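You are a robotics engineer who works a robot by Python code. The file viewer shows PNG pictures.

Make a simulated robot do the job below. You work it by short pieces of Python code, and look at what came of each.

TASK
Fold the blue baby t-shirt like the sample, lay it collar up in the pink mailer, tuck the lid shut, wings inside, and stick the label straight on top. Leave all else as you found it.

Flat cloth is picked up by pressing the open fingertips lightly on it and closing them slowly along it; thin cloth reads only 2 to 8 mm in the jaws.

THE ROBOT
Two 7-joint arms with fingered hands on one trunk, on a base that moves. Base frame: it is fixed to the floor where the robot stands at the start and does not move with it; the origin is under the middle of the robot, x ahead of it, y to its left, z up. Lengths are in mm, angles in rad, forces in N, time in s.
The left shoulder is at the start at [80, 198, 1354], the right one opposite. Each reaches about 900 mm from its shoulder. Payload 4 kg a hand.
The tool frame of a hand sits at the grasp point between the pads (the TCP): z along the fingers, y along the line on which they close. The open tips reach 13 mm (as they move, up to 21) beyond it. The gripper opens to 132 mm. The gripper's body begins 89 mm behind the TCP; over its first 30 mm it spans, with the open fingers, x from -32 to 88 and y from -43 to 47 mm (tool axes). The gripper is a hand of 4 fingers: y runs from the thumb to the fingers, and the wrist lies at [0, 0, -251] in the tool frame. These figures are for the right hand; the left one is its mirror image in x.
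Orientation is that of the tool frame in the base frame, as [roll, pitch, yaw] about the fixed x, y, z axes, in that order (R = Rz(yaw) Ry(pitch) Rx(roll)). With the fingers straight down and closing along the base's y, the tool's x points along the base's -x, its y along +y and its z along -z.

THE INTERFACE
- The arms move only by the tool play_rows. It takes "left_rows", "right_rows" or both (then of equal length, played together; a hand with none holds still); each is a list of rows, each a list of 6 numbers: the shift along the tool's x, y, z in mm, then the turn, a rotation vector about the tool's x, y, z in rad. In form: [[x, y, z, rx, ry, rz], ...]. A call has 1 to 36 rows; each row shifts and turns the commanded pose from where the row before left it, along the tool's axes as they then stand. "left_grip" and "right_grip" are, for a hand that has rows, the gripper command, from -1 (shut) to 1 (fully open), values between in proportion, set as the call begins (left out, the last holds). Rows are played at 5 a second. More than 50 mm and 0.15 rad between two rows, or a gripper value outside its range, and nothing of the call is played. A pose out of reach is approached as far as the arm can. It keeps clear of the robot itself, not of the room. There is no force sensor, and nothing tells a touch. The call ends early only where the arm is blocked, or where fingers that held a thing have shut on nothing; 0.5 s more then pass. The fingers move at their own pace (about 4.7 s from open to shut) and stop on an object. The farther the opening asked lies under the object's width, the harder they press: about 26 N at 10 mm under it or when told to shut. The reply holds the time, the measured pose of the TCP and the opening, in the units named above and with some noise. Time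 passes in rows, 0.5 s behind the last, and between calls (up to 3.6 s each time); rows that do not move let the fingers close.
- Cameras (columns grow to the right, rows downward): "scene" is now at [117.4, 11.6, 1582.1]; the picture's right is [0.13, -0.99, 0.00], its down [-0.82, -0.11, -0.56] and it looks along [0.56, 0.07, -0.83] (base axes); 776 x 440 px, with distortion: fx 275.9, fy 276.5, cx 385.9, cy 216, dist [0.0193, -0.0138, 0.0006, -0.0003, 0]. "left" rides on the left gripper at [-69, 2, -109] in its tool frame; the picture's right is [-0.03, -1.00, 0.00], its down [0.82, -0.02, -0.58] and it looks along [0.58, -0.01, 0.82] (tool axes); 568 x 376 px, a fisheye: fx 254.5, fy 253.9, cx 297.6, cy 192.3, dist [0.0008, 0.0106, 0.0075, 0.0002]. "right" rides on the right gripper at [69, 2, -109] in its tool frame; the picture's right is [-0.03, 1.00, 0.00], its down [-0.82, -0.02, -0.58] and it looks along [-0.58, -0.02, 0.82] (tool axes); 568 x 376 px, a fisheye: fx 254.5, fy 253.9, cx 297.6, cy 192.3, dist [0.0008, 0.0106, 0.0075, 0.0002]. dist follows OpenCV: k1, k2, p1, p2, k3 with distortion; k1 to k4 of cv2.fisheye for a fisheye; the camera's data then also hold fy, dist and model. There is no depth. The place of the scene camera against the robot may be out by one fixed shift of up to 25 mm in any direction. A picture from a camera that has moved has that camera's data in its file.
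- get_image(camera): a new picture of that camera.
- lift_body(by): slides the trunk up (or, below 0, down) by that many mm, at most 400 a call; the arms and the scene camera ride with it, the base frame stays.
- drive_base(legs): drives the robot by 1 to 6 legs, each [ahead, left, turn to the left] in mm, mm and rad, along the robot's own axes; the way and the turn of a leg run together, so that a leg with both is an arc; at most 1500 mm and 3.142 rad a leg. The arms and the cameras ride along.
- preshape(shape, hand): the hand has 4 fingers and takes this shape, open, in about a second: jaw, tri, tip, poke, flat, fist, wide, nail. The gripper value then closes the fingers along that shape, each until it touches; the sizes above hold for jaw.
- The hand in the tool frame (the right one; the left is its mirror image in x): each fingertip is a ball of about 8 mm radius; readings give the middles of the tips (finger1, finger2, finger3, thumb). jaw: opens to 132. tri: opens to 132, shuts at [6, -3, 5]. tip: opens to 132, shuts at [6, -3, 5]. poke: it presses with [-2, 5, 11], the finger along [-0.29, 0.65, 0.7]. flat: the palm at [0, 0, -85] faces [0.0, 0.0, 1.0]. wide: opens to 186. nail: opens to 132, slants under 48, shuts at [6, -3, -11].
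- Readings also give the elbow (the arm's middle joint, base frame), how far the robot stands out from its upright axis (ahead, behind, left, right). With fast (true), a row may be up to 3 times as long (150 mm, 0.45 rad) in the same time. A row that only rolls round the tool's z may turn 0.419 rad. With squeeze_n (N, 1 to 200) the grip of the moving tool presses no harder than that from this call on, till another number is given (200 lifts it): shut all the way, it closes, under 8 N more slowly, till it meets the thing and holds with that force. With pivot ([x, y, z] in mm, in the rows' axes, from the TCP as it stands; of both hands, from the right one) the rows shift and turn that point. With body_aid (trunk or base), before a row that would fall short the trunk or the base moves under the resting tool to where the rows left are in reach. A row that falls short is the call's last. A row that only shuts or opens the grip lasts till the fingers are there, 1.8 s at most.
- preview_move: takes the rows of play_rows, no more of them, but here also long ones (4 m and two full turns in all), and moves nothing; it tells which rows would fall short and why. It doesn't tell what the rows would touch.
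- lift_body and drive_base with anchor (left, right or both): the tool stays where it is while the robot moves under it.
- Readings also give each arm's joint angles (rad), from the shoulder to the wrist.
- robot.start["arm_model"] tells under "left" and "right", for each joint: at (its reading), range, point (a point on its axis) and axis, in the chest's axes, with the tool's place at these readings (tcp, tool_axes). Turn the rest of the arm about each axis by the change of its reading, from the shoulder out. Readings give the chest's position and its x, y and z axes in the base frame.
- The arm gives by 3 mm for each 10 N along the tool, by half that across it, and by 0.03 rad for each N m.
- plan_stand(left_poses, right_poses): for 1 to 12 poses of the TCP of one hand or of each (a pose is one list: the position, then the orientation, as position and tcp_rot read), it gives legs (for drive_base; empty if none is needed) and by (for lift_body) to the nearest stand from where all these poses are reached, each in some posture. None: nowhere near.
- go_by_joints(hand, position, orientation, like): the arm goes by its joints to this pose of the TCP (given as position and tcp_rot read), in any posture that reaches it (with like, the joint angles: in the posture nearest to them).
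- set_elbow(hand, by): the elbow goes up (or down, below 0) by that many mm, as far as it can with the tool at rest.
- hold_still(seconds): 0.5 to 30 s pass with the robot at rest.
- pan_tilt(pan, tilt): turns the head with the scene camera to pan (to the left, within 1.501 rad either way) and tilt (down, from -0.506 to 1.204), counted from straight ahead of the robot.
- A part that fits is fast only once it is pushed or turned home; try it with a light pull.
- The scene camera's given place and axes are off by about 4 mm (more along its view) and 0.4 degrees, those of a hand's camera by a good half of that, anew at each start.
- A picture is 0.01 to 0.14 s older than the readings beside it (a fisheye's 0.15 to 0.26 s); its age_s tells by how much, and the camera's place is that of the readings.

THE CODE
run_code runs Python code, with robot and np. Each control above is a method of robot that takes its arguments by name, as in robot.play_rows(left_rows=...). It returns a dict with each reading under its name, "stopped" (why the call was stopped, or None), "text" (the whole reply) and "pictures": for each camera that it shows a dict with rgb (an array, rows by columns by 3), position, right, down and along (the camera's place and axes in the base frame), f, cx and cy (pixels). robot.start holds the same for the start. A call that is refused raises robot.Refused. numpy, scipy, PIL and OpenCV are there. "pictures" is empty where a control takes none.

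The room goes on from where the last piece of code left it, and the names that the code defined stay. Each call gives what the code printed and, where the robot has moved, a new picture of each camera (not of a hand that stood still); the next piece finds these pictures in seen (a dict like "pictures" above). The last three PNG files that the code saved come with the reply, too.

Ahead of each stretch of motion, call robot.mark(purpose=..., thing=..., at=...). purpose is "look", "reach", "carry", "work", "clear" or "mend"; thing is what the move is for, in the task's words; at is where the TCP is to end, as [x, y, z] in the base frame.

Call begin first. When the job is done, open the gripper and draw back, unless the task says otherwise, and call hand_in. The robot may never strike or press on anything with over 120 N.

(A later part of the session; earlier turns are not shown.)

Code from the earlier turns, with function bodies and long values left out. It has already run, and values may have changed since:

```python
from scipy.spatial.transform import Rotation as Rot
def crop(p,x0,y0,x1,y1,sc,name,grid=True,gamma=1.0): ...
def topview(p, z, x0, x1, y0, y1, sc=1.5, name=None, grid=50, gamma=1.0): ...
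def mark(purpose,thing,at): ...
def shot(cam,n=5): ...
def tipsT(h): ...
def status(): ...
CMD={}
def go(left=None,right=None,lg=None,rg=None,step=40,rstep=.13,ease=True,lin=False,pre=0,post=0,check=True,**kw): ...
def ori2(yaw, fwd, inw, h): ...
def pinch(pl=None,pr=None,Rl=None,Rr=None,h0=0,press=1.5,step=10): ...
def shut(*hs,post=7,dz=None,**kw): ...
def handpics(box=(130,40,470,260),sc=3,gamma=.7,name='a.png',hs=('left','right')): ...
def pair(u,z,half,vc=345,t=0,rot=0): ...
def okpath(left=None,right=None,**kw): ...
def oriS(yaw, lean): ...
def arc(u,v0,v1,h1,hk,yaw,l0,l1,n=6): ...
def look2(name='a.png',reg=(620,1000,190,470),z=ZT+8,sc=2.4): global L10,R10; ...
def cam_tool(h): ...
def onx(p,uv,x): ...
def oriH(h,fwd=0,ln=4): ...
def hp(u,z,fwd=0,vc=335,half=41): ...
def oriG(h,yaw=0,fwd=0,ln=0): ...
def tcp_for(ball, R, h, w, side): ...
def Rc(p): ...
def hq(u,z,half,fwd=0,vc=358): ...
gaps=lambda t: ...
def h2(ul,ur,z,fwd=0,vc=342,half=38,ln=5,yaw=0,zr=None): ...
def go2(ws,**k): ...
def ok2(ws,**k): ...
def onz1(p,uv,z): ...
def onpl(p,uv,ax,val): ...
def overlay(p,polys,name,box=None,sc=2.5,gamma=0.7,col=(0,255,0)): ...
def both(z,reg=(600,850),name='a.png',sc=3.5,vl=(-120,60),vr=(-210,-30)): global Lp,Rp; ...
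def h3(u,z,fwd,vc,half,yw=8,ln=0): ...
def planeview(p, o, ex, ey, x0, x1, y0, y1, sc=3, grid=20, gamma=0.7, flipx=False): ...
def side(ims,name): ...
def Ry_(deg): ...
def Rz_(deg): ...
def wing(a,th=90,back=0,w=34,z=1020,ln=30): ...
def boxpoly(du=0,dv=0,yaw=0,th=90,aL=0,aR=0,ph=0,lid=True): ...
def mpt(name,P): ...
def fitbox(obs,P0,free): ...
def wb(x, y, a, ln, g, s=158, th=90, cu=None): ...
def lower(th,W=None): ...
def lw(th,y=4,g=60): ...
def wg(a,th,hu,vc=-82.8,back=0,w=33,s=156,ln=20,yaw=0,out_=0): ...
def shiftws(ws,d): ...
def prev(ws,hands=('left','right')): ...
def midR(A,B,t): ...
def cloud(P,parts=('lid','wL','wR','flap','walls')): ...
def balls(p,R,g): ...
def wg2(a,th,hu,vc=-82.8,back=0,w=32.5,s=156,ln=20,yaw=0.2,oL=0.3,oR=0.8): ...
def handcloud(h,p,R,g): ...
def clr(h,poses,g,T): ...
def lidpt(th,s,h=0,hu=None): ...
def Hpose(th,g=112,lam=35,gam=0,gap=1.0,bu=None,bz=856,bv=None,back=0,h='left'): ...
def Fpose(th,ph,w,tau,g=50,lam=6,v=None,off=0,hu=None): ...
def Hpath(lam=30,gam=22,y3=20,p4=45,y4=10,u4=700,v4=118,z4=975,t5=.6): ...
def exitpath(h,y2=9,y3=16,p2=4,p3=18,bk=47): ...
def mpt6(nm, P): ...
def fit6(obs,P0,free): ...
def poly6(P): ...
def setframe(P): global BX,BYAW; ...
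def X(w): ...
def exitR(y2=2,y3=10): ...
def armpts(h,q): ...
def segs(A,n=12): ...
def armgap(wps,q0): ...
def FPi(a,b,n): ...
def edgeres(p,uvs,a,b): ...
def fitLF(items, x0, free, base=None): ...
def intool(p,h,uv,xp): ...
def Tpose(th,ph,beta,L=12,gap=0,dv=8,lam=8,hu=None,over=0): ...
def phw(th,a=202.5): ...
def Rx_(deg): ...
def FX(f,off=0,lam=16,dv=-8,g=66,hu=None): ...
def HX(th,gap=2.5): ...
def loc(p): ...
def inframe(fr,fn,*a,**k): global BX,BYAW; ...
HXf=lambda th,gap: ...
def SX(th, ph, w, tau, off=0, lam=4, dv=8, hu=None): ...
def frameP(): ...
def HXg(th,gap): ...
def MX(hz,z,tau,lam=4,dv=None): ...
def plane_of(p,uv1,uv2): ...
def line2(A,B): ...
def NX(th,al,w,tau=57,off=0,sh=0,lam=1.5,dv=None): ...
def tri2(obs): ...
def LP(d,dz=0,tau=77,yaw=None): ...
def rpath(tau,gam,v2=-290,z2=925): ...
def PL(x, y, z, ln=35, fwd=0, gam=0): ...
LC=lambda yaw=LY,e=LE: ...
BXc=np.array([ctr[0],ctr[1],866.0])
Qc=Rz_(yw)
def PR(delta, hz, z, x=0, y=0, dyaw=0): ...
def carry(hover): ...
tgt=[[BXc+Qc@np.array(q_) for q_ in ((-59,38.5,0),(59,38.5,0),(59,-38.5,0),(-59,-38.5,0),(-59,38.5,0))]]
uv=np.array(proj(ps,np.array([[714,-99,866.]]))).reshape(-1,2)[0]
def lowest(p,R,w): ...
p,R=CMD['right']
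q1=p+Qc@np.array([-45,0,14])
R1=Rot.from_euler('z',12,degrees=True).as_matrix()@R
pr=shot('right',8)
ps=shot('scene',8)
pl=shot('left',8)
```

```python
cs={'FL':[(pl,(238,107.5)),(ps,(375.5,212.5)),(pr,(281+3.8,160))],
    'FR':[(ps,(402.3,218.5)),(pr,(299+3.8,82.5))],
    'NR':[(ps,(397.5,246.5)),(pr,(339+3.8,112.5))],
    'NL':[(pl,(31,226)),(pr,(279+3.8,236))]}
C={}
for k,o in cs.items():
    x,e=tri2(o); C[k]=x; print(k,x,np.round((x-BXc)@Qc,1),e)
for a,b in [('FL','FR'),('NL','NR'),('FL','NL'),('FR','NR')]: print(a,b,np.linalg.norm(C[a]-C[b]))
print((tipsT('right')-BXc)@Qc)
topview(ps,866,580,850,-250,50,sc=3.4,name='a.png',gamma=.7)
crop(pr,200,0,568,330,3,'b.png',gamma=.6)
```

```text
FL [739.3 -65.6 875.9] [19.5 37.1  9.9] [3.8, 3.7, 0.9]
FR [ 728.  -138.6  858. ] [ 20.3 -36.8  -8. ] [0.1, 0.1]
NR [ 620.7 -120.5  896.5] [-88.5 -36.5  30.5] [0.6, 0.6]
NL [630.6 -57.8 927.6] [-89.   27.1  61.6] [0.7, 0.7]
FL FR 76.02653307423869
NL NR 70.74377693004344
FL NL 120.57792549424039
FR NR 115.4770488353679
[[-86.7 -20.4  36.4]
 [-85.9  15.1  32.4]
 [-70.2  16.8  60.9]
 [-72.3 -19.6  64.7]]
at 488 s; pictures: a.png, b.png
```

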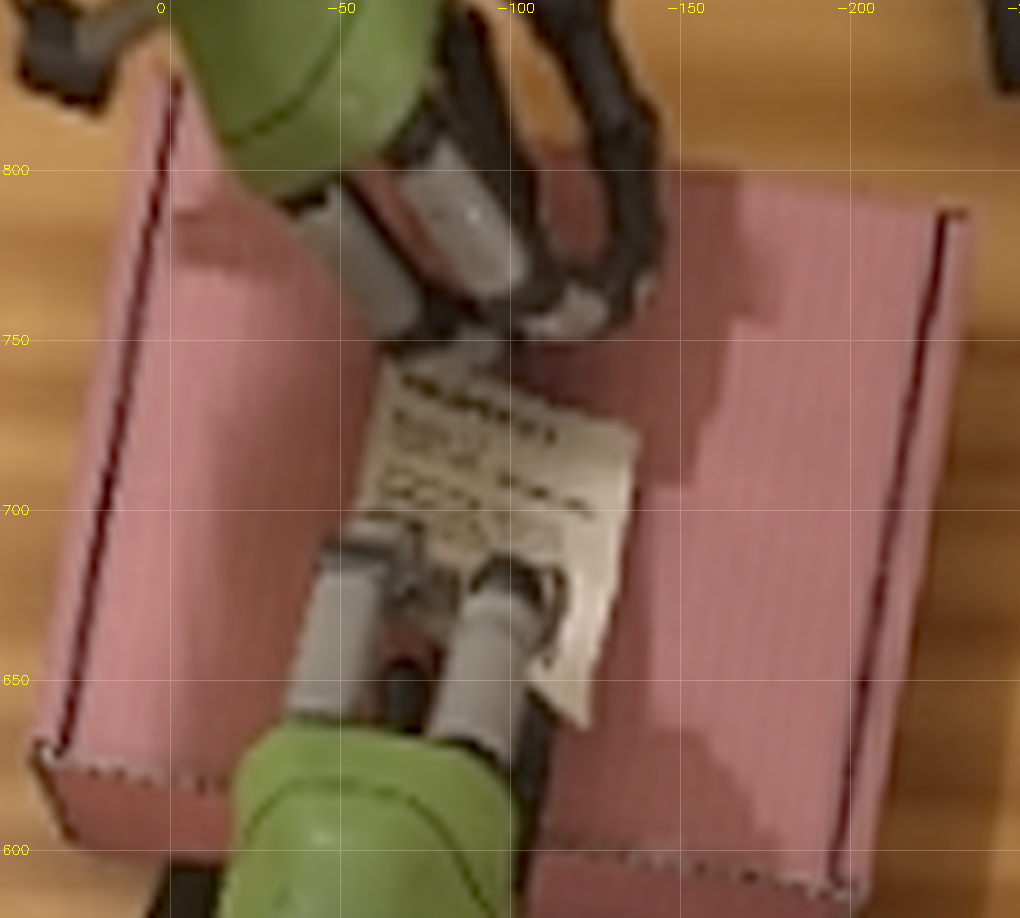

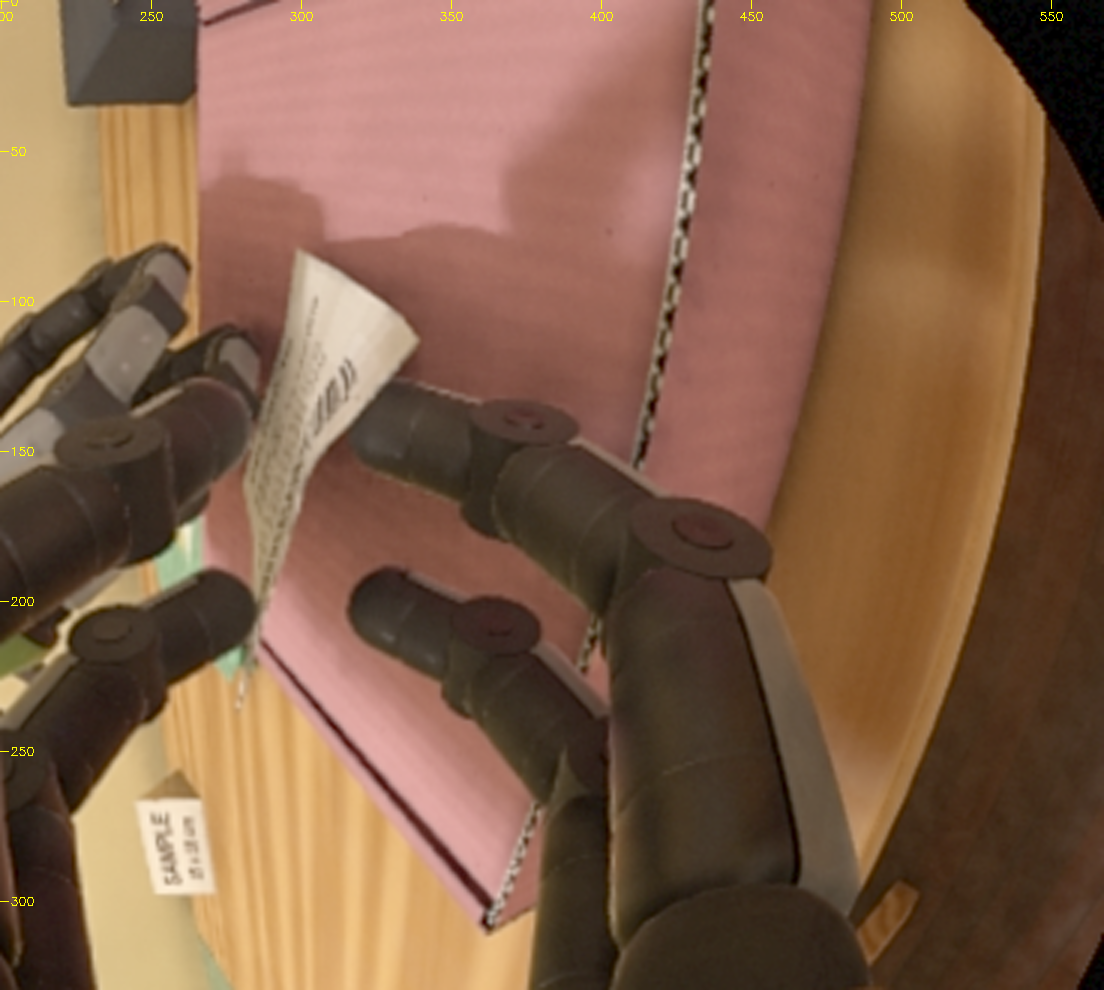

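```python
BX_old=BXc.copy()
BXc=np.array([707.5,-98.3,866.]); ctr=BXc[:2].copy()
tgt=[[BXc+Qc@np.array([x,y,0]) for x,y in [(-59,38.5),(59,38.5),(59,-38.5),(-59,-38.5),(-59,38.5)]]]
L_=lambda P:(np.array(P)-BXc)@Qc
p0,R0=CMD['right']
def rv(ax,deg): return Rot.from_rotvec(np.array(ax,float)/np.linalg.norm(ax)*np.radians(deg)).as_matrix()
bt=R0.T@(tipsT('right')[0]-p0); print('ball in tool',bt)
bt=np.array([18,7.7+8,4.6])
print(L_(p0+R0@bt))
def PB(x,y,z,roll=0,pitch=0,yaw=0,bt_=None):
    # stuck ball's centre at lid coords; roll about the label's length, then pitch about the lid's y, then yaw
    ax=Qc@np.array([np.cos(.4),0,-np.sin(.4)])
    R=rv([0,0,1],yaw)@rv(Qc[:,1],pitch)@rv(ax,-roll)@R0
    return (BXc+Qc@np.array([x,y,z])-R@(bt if bt_ is None else bt_),R)
for a in [(-80,-20,52,0,0,0),(-76,-20,56,18,0,0),(-50,-20,56,18,0,0),(-50,-20,45,18,5,0),(-55,-20,25,18,25,0),(-60,-20,16,18,45,0)]:
    q=PB(*a); print(a,lowest(*q,15.4),np.round(L_(balls(*q,15.4))).tolist())
lw_=PL(66,45,50,36)
print(okpath(left=[PL(53,2,15,38),lw_],right=[PB(-80,-20,46,4),PB(-74,-20,58,18)],step=10,rstep=.08))
```

```text
ball in tool [18.1 16.2  5.7]
[-80.9 -19.8  37.4]
(-80, -20, 52, 0, 0, 0) (array([-104. ,   16. ,   41.1]), np.float64(31.1)) [[-80.0, -20.0, 52.0], [-65.0, -18.0, 80.0], [-79.0, 16.0, 49.0], [-64.0, 18.0, 77.0]]
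(-76, -20, 56, 18, 0, 0) (array([-103.9,    8.3,   35.7]), np.float64(25.7)) [[-76.0, -20.0, 56.0], [-62.0, -9.0, 82.0], [-79.0, 13.0, 43.0], [-65.0, 25.0, 68.0]]
(-50, -20, 56, 18, 0, 0) (array([-105.3,    5.6,   35.3]), np.float64(23.8)) [[-50.0, -20.0, 56.0], [-36.0, -9.0, 82.0], [-53.0, 13.0, 43.0], [-39.0, 25.0, 68.0]]
(-50, -20, 45, 18, 5, 0) (array([-79.6,   8.3,  27.2]), np.float64(17.2)) [[-50.0, -20.0, 45.0], [-34.0, -9.0, 69.0], [-54.0, 13.0, 32.0], [-38.0, 25.0, 56.0]]
(-55, -20, 25, 18, 25, 0) (array([-63.3,  13.3,  14.3]), np.float64(6.3)) [[-55.0, -20.0, 25.0], [-32.0, -9.0, 42.0], [-63.0, 13.0, 14.0], [-40.0, 25.0, 32.0]]
(-60, -20, 16, 18, 45, 0) (array([-71.5,  13.3,   8.8]), np.float64(0.8)) [[-60.0, -20.0, 16.0], [-32.0, -9.0, 24.0], [-71.0, 13.0, 9.0], [-43.0, 25.0, 17.0]]
(True, 'every row is in reach\nleft fingertips at the last pose, as now bent (base frame): [[764.0, -143.0, 924.0], [757.0, -170.0, 946.0], [765.0, -173.0, 946.0], [774.0, -146.0, 924.0]]\nright fingertips at the last pose, as now bent (base frame): [[618.0, -171.0, 923.0], [623.0, -138.0, 909.0], [641.0, -131.0, 935.0], [634.0, -164.0, 949.0]]')
at 488 s; pictures: scene
```

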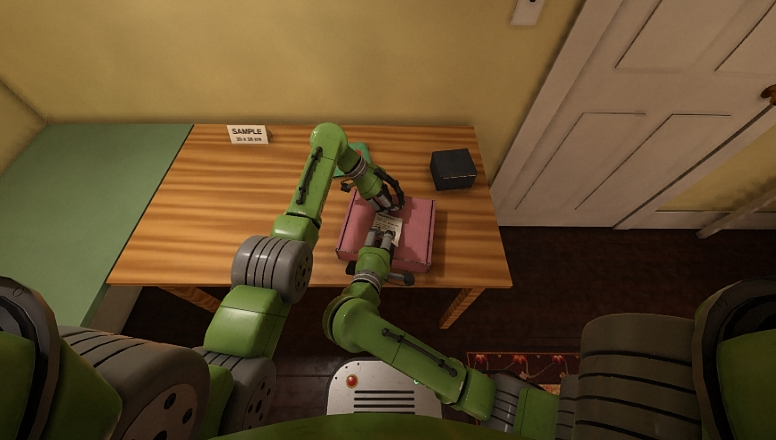

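```python
qa=PB(-79,-20,45,5); qb=PB(-74,-20,54,16)
mark('mend','label',qb[0])
r=go(left=[PL(54,3,16,38),lw_],right=[qa,qb],step=9,rstep=.06,post=1)
def look3():
    global pr,ps,pl
    pr=shot('right',4); ps=shot('scene',4); pl=shot('left',4)
    overlay(pr,tgt,'a.png',box=(150,0,480,300),sc=3.3,gamma=.6)
    overlay(pl,tgt,'b.png',box=(0,0,420,280),sc=2.7,gamma=.6)
    overlay(ps,tgt,'c.png',box=(325,170,455,290),sc=7.5)
    print('R tips',np.round(L_(tipsT('right')),1).tolist()); print('L tips',np.round(L_(tipsT('left')),1).tolist())
look3()
```

```text
left [777.3 -76.2 938.4] err [-0.8  0.2  0.1] rot err 0.009 w 5.1
right [637.8 -85.  927.9] err [ 1.3 -1.  -1.1] rot err 0.003 w 15.7
R tips [[-72.5, -21.6, 52.2], [-75.1, 12.6, 39.8], [-60.0, 23.4, 66.7], [-58.2, -10.9, 79.7]]
L tips [[60.3, 45.0, 58.6], [58.5, 16.5, 79.8], [70.9, 16.3, 79.5], [72.9, 45.6, 58.6]]
at 490 s; pictures: scene, right, left, a.png, b.png, c.png
```

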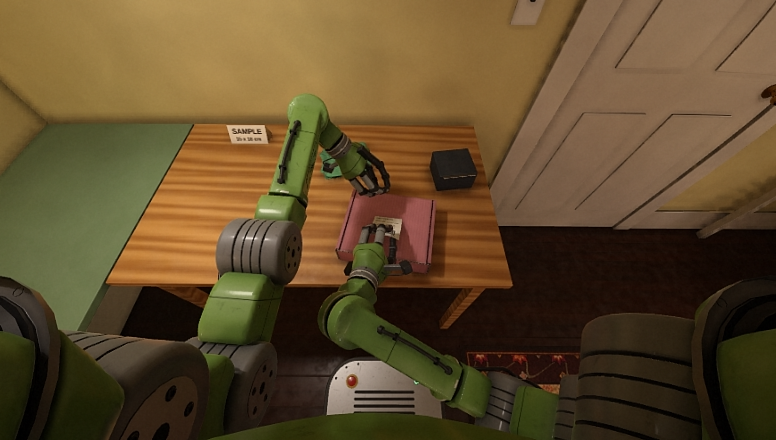

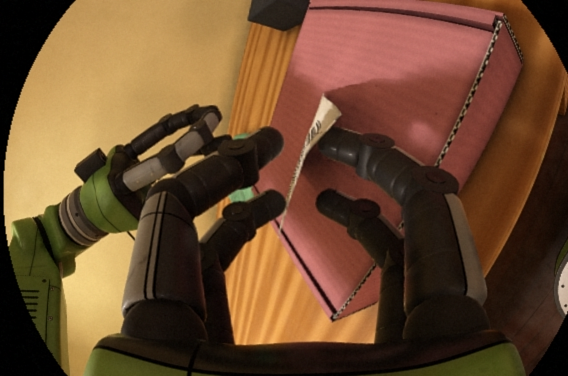

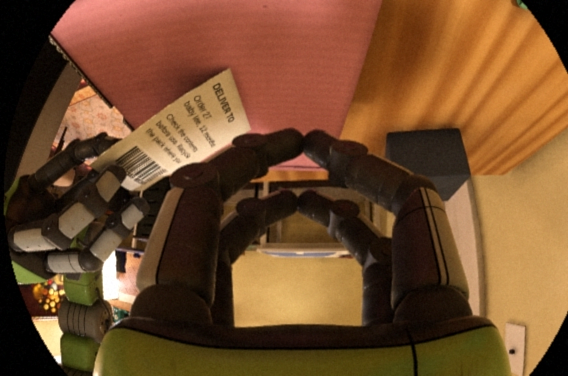

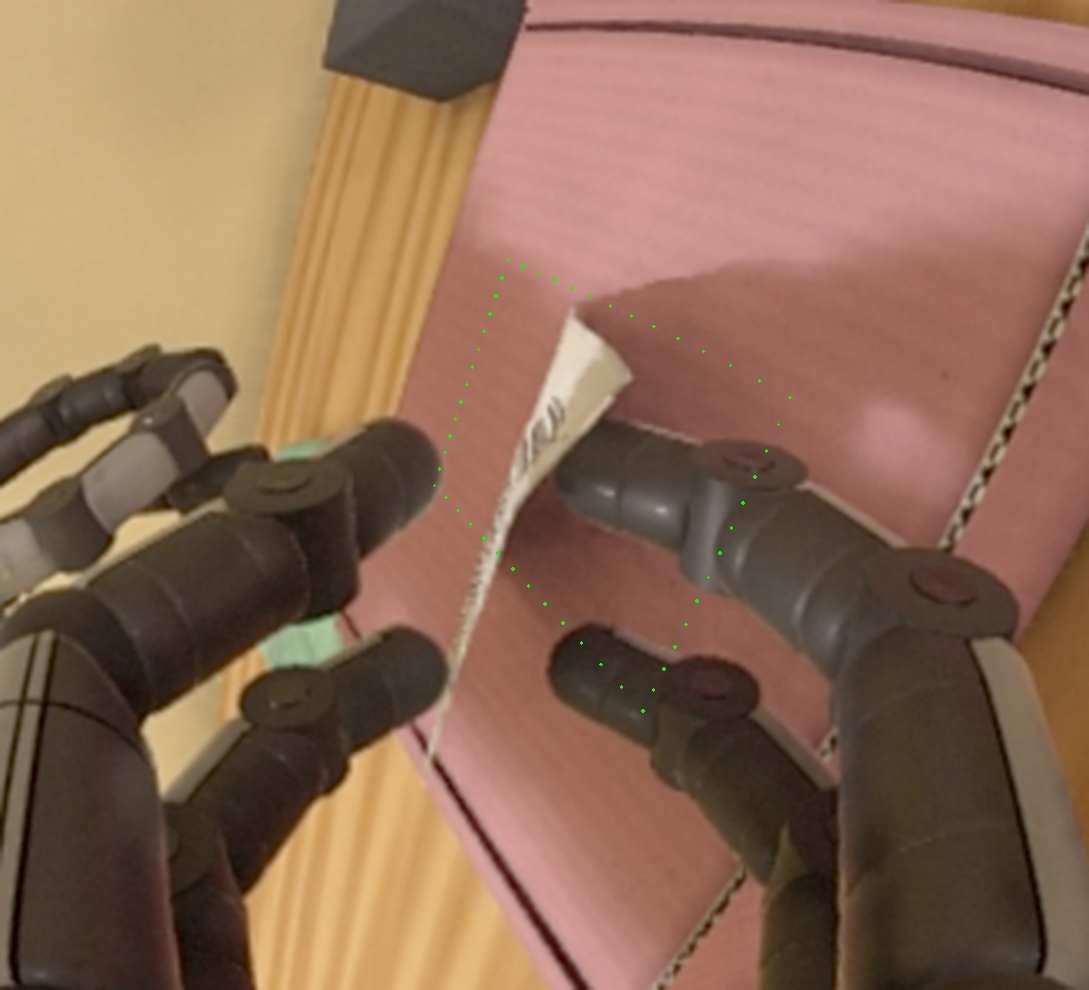

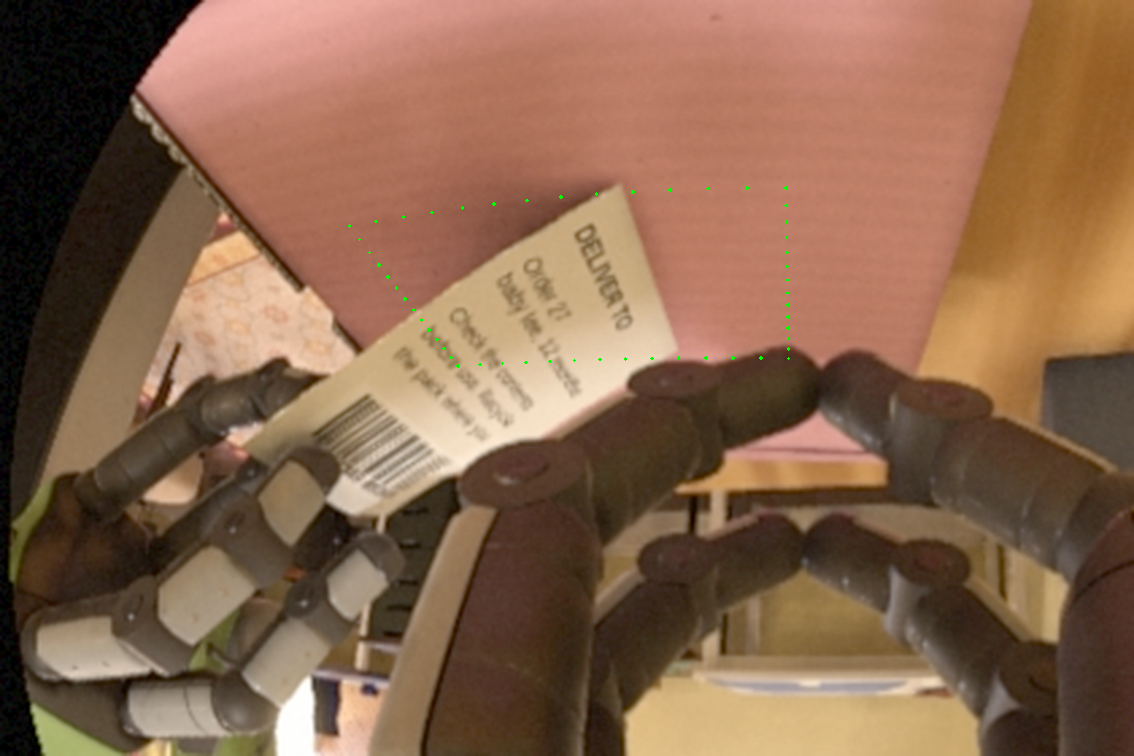

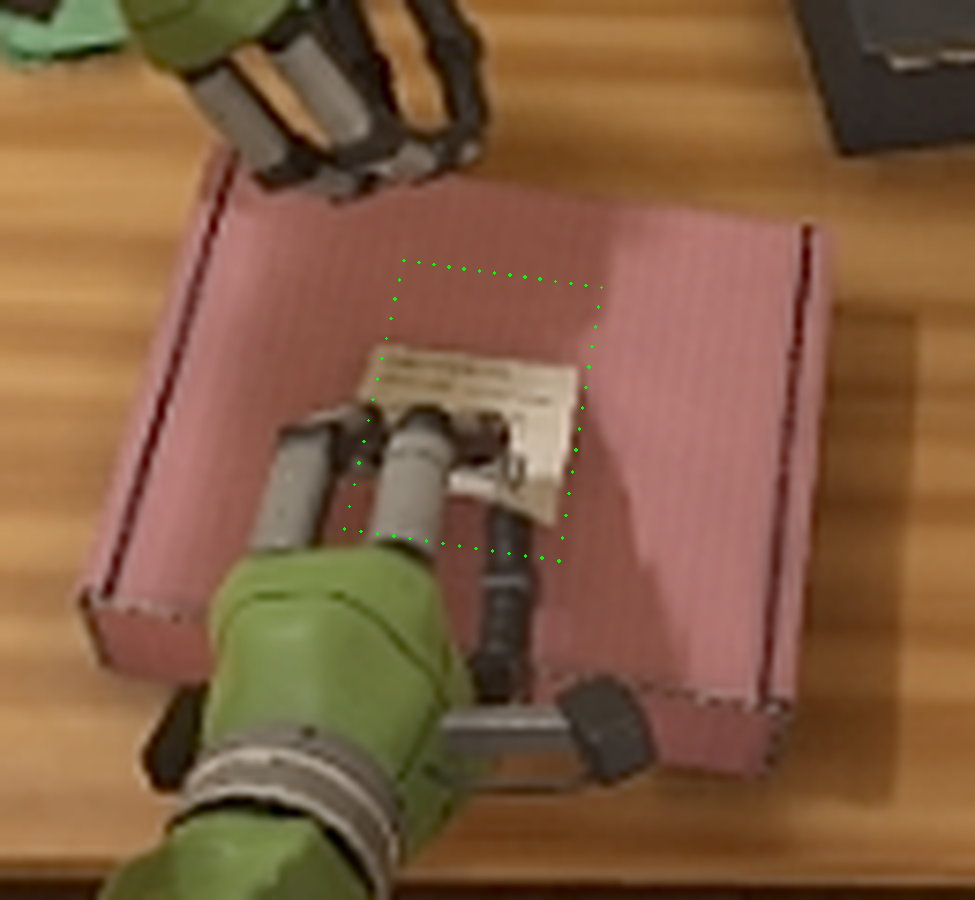

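```python
qa=PB(-70,-20,66,16,-2); qb=PB(-58,-21,70,16,-4)
print(okpath(right=[qa,qb,PB(-36,-21,68,16,-4)],step=7,rstep=.05)[0])
mark('mend','label',PB(-36,-21,68,16,-4)[0])
r=go(right=[qa,qb],step=7,rstep=.05,post=1)
look3()
```

```text
True
right [652.2 -88.3 944. ] err [ 0.7 -0.8 -1.1] rot err 0.008 w 15.9
R tips [[-57.1, -22.5, 68.1], [-58.7, 11.8, 55.7], [-45.6, 22.4, 83.7], [-44.8, -11.9, 96.6]]
L tips [[60.3, 45.0, 58.6], [58.5, 16.3, 79.2], [71.4, 15.8, 78.9], [72.9, 45.6, 58.6]]
at 492 s; pictures: scene, right, left, a.png, b.png, c.png
```

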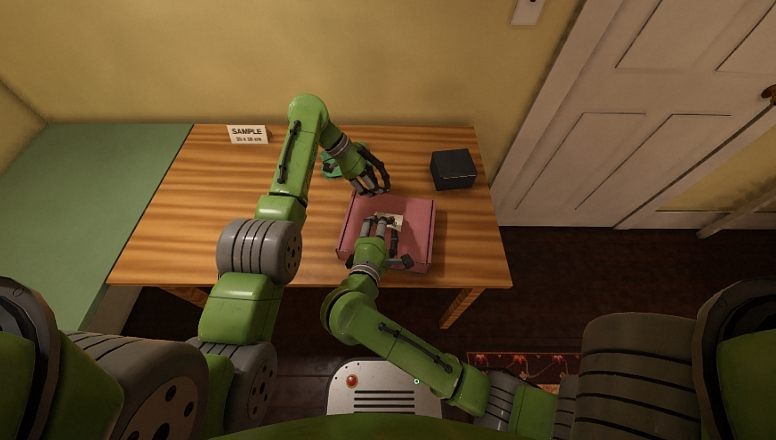

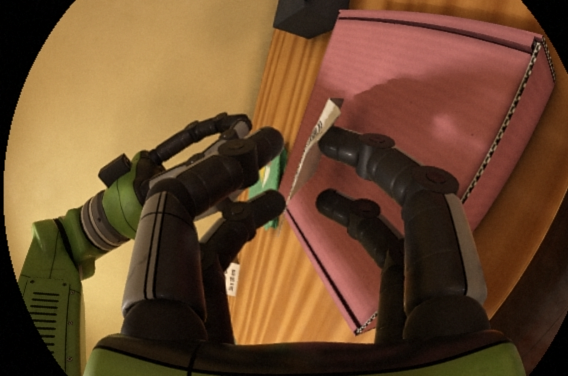

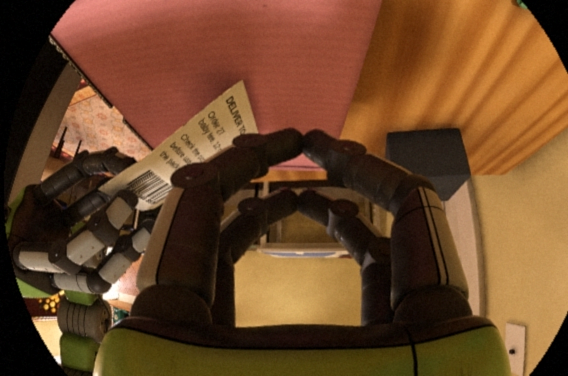

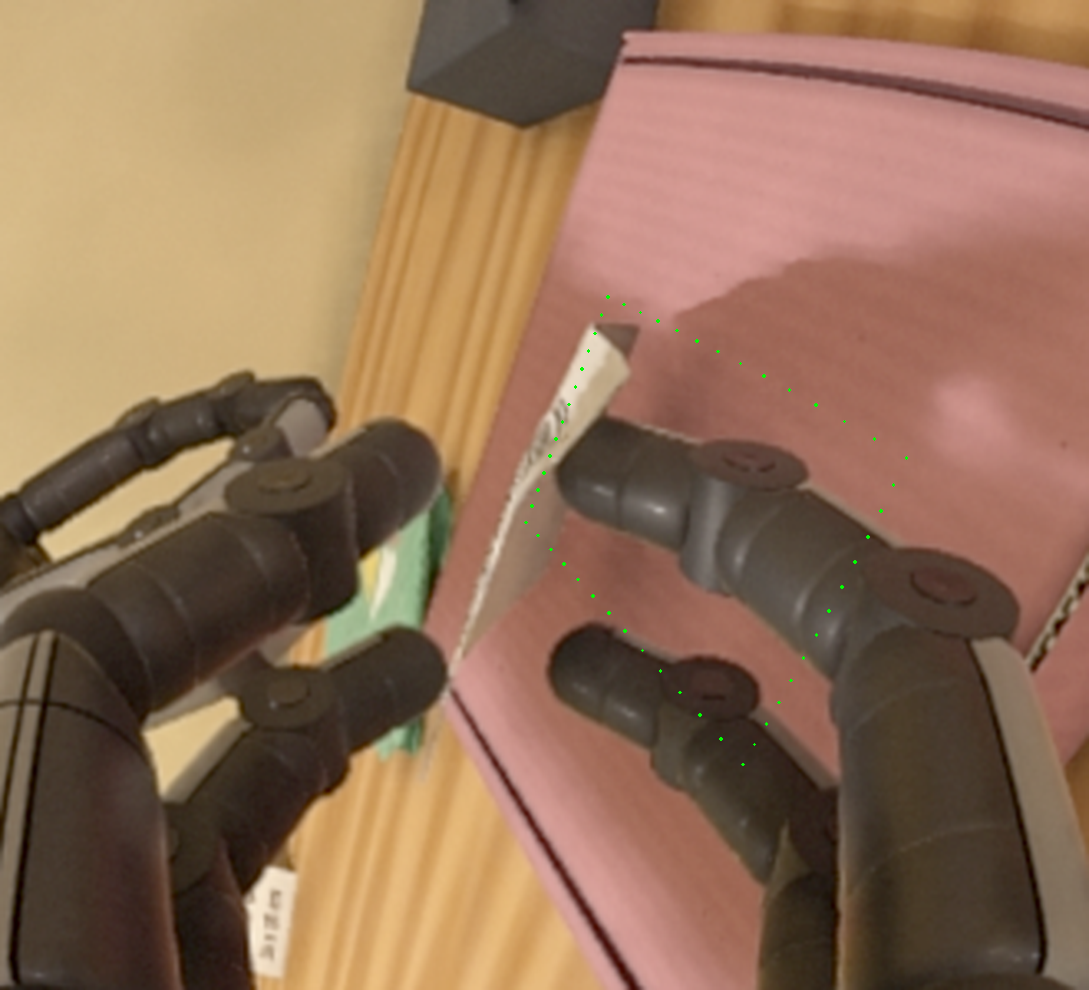

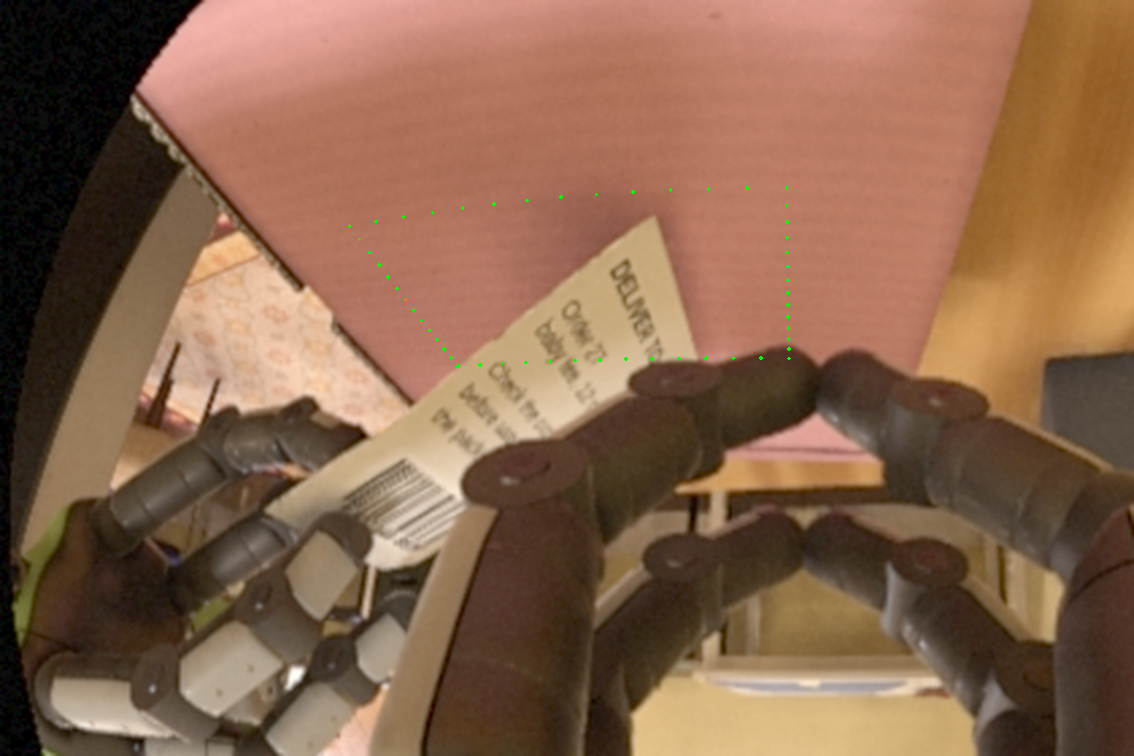

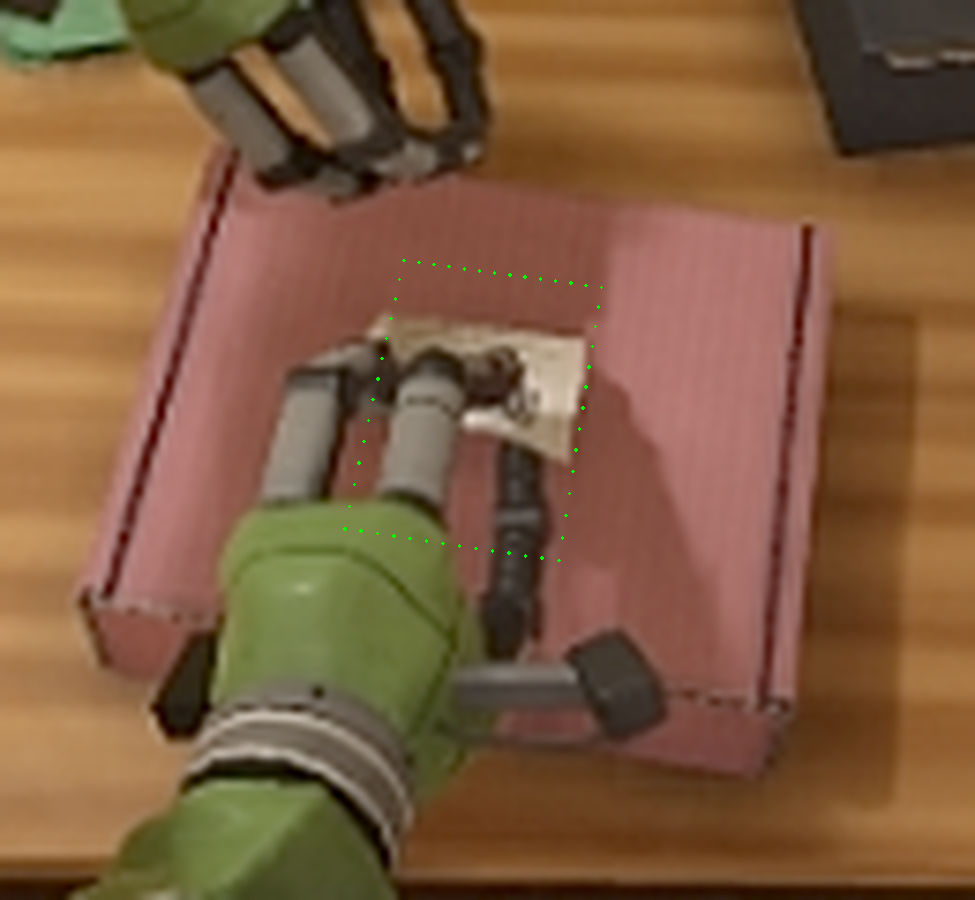

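```python
def A_(x,y): return (150+x/3.3-.5+3.8,y/3.3-.5)
def B_(x,y): return (x/2.7-.5,y/2.7-.5)
def C_(x,y): return (325+x/7.5-.5,170+y/7.5-.5)
def corners(cs):
    C={}
    for k,o in cs.items():
        x,e=tri2(o); C[k]=L_(x); print(k,np.round(C[k],1),e)
    for a,b in [('FL','FR'),('NL','NR'),('FL','NL'),('FR','NR')]:
        if a in C and b in C: print(a,b,round(np.linalg.norm(C[a]-C[b]),1))
    return C
C=corners({'FL':[(pl,B_(655,215)),(ps,C_(385,316)),(pr,A_(548,570))],'FR':[(ps,C_(586,340)),(pr,A_(640,326))],'NR':[(ps,C_(570,463)),(pr,A_(631,370))],'NL':[(pl,B_(265,512)),(pr,A_(424,778))]})
C=corners({'FL':[(pl,B_(655,215)),(pr,A_(548,570))]})
C=corners({'FL':[(pl,B_(655,215)),(ps,C_(385,316))]})
```

```text
FL [28.1 38.5  5.7] [1.9, 1.7, 2.1]
FR [ 35.5 -36.1  -1.6] [0.3, 0.3]
NR [-57.1 -39.   66.6] [0.2, 0.2]
NL [-61.7  33.   79.4] [0.9, 0.9]
FL FR 75.2
NL NR 73.2
FL NL 116.3
FR NR 114.9
FL [27.5 37.   5.1] [1.6, 1.6]
FL [28.5 39.2  7.9] [1.1, 1.1]
at 492 s; pictures: none, as the robot has not moved
```

```python
for z in (0,5,10): print(z,np.round(L_(onz1(ps,C_(586,340),866+z)),1),np.round(L_(onz1(pr,A_(640,326),866+z)),1),np.round(L_(onz1(ps,C_(385,316),866+z)),1),np.round(L_(onz1(pr,A_(548,570),866+z)),1),np.round(L_(onz1(pl,B_(655,215),866+z)),1))
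def gap(ql,qr,wr=16):
    A,ra=handcloud('left',*ql,0); B,rb=handcloud('right',*qr,wr)
    D=np.linalg.norm(A[:,None]-B[None],axis=2)-ra[:,None]-rb[None]
    return round(D.min(),1)
S=[PB(-31,-21,64,16,-4,-2),PB(-45,-21,40,16,13,-2),PB(-52,-21,24,16,23,-2),PB(-54,-21,18,16,40,-2),PB(-60,-21,18,10,55,-2)]
for q in S:
    print(lowest(*q,16)[1],[ (x,f,gap(PL(x,0,-2,38,f),q)) for x in (45,30,15,0) for f in (0,-20)])
print(okpath(right=S,step=8,rstep=.08))
```

```text
0 [ 34.4 -35.8   0. ] [ 33.4 -36.6   0. ] [32.6 41.   0. ] [32.3 40.9  0. ] [26.7 30.   0. ]
5 [ 31.1 -35.9   5. ] [ 26.8 -37.2   5. ] [29.4 40.2  5. ] [25.7 37.5  5. ] [28.2 35.2  5. ]
10 [ 27.9 -36.1  10. ] [ 20.1 -37.9  10. ] [26.1 39.5 10. ] [19.1 34.2 10. ] [29.8 40.3 10. ]
28.8 [(45, 0, np.float64(7.4)), (45, -20, np.float64(22.7)), (30, 0, np.float64(-5.4)), (30, -20, np.float64(11.8)), (15, 0, np.float64(-12.3)), (15, -20, np.float64(1.4)), (0, 0, np.float64(-18.6)), (0, -20, np.float64(-8.1))]
17.2 [(45, 0, np.float64(7.0)), (45, -20, np.float64(23.8)), (30, 0, np.float64(-6.1)), (30, -20, np.float64(8.9)), (15, 0, np.float64(-11.4)), (15, -20, np.float64(-5.8)), (0, 0, np.float64(-13.4)), (0, -20, np.float64(-15.2))]
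5.6 [(45, 0, np.float64(5.5)), (45, -20, np.float64(25.4)), (30, 0, np.float64(-8.7)), (30, -20, np.float64(10.6)), (15, 0, np.float64(-17.5)), (15, -20, np.float64(-3.9)), (0, 0, np.float64(-13.3)), (0, -20, np.float64(-17.5))]
2.2 [(45, 0, np.float64(-6.2)), (45, -20, np.float64(13.8)), (30, 0, np.float64(-19.0)), (30, -20, np.float64(-0.8)), (15, 0, np.float64(-18.1)), (15, -20, np.float64(-15.1)), (0, 0, np.float64(-11.1)), (0, -20, np.float64(-19.4))]
5.9 [(45, 0, np.float64(-15.8)), (45, -20, np.float64(3.5)), (30, 0, np.float64(-18.4)), (30, -20, np.float64(-10.4)), (15, 0, np.float64(-17.3)), (15, -20, np.float64(-21.3)), (0, 0, np.float64(-17.3)), (0, -20, np.float64(-10.9))]
(True, 'every row is in reach\nright fingertips at the last pose, as now bent (base frame): [[631.0, -176.0, 882.0], [634.0, -140.0, 878.0], [665.0, -142.0, 881.0], [662.0, -179.0, 886.0]]')
at 492 s; pictures: scene
```

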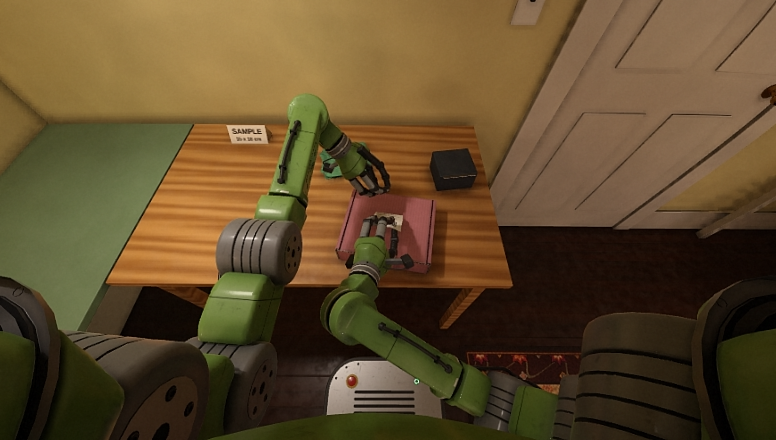

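```python
S=[PB(-29,-22,66,16,-4,-1),PB(-45,-22,40,16,13,-1),PB(-52,-22,24,16,23,-1),PB(-54,-22,18,16,40,-1),PB(-60,-22,18,10,55,-1)]
for ln,f,gam in [(38,-20,0),(38,-30,0),(30,-20,0),(25,-25,0),(38,-10,-20),(45,0,-30),(38,0,-40)]:
    Ls=[PL(70,35,50,ln,f/2,gam/2),PL(55,10,30,ln,f,gam),PL(45,0,-2,ln,f,gam),PL(45,0,-2,ln,f,gam),PL(45,0,-2,ln,f,gam)]
    ok,t=okpath(left=Ls,right=S,step=10,rstep=.08)
    q=Ls[-1]; Cc,rad=handcloud('left',*q,0); Lc=L_(Cc); i=np.argsort(Lc[:,2]-rad)[:4]
    print(ln,f,gam,ok,'' if ok else t[:200],[gap(q,s) for s in S],np.round(Lc[i,2]-rad[i],1),np.round(L_(balls(*q,-3))).tolist())
```

```text
38 -20 0 True  [np.float64(23.1), np.float64(24.6), np.float64(26.2), np.float64(14.1), np.float64(3.8)] [-4.7 -3.6 -2.5 -1.4] [[46.0, -28.0, 29.0], [59.0, -28.0, 25.0], [39.0, 0.0, 8.0], [51.0, 0.0, 4.0]]
38 -30 0 True  [np.float64(27.4), np.float64(33.2), np.float64(34.6), np.float64(25.5), np.float64(12.0)] [-6.1 -6.1 -6.  -6. ] [[50.0, -28.0, 28.0], [62.0, -28.0, 22.0], [39.0, 0.0, 9.0], [51.0, 0.0, 3.0]]
30 -20 0 True  [np.float64(21.8), np.float64(25.8), np.float64(27.3), np.float64(15.6), np.float64(3.8)] [-4.7 -3.3 -1.8 -0.4] [[45.0, -31.0, 25.0], [57.0, -31.0, 21.0], [39.0, 0.0, 8.0], [51.0, 0.0, 4.0]]
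25 -25 0 False right hand would fall short: row 14, 15, 16, 17, 18, 19 (row 14: the arm would meet the other arm; short by 2.0 mm and 0.07 rad; another posture of the arm reaches the last pose; with body_aid the rob [np.float64(24.2), np.float64(31.3), np.float64(31.1), np.float64(19.0), np.float64(10.3)] [-5.4 -4.3 -3.3 -2.2] [[46.0, -33.0, 23.0], [57.0, -33.0, 17.0], [39.0, -0.0, 9.0], [51.0, -0.0, 3.0]]
38 -10 -20 True  [np.float64(14.6), np.float64(21.9), np.float64(19.3), np.float64(6.1), np.float64(-2.2)] [-3.4 -1.2 -0.6  1. ] [[33.0, -26.0, 29.0], [45.0, -30.0, 27.0], [39.0, 2.0, 7.0], [51.0, -2.0, 5.0]]
45 0 -30 True  [np.float64(13.2), np.float64(18.9), np.float64(20.4), np.float64(11.4), np.float64(-2.7)] [-2.  -2.   0.8  0.8] [[27.0, -19.0, 31.0], [38.0, -25.0, 31.0], [39.0, 3.0, 6.0], [51.0, -3.0, 6.0]]
38 0 -40 True  [np.float64(13.8), np.float64(19.7), np.float64(21.1), np.float64(11.8), np.float64(-2.1)] [-2.  -2.   1.2  1.2] [[22.0, -18.0, 28.0], [32.0, -26.0, 28.0], [40.0, 4.0, 6.0], [50.0, -4.0, 6.0]]
at 492 s; pictures: scene
```

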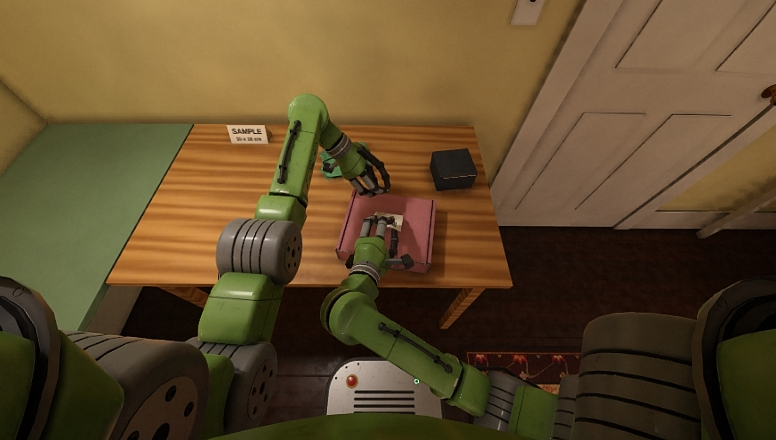

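```python
for ln,f,gam in [(38,0,-50),(38,0,-60),(35,0,-70)]:
    Ls=[PL(72,35,50,ln,f/2,gam/2),PL(58,12,30,ln,f,gam),PL(45,0,-2,ln,f,gam),PL(45,0,-2,ln,f,gam),PL(45,0,-2,ln,f,gam)]
    ok,t=okpath(left=Ls,right=S,step=10,rstep=.08)
    print(ln,f,gam,ok,'' if ok else t[:200],[gap(Ls[-1],s) for s in S],[gap(PL(25,0,-2,ln,f,gam),s) for s in S])
qa=PB(-44,-21.5,72,16,-4,-.5); qb=PB(-29,-22,69,16,-4,-1); qc=PB(-31,-22,60,16,-1,-1)
la=PL(74,42,48,38,0,-15); lb=PL(74,34,42,38,0,-32); lc=PL(68,26,36,38,0,-42)
print([gap(a,b) for a,b in [(la,qa),(lb,qb),(lc,qc)]])
mark('mend','label',qc[0])
r=go(left=[la,lb,lc],right=[qa,qb,qc],step=8,rstep=.08,post=1)
look3()
```

```text
38 0 -50 False right hand would fall short: row 17, 18, 19, 20, 21, 22 (row 17: the arm would meet the other arm; short by 2.0 mm and 0.07 rad; another posture of the arm reaches the last pose; with body_aid the rob [np.float64(19.4), np.float64(24.7), np.float64(26.2), np.float64(15.4), np.float64(3.1)] [np.float64(5.3), np.float64(4.7), np.float64(6.2), np.float64(-3.4), np.float64(-16.4)]
38 0 -60 False right hand would fall short: row 20, 21, 22, 23, 24 (row 20: the arm would meet the other arm; short by 2.0 mm and 0.087 rad; another posture of the arm reaches the last pose; with body_aid the robot  [np.float64(26.1), np.float64(28.3), np.float64(30.7), np.float64(19.0), np.float64(8.9)] [np.float64(10.5), np.float64(8.4), np.float64(11.1), np.float64(2.6), np.float64(-9.9)]
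35 0 -70 False left hand would fall short: row 16 (row 16: joint 7 at its end (1 is at the shoulder); short by 3.0 mm and 0.035 rad; the last pose is in reach with the trunk moved by -50.0 mm; with body_aid the robo [np.float64(30.1), np.float64(29.9), np.float64(30.8), np.float64(20.9), np.float64(12.2)] [np.float64(13.3), np.float64(10.5), np.float64(12.8), np.float64(4.9), np.float64(-6.0)]
[np.float64(53.0), np.float64(41.2), np.float64(37.1)]
left [770.1 -90.5 924.5] err [ 0.1  0.3 -0.2] rot err 0.011 w 1.4
right [679.8 -93.7 933.6] err [ 1.  -0.7 -1.4] rot err 0.005 w 15.7
R tips [[-29.9, -23.4, 57.9], [-31.5, 10.9, 45.4], [-16.9, 21.4, 72.6], [-15.9, -12.9, 85.7]]
L tips [[63.9, 29.2, 43.7], [44.3, 10.0, 65.9], [53.6, 1.1, 65.6], [74.1, 21.6, 44.2]]
at 495 s; pictures: scene, right, left, a.png, b.png, c.png
```

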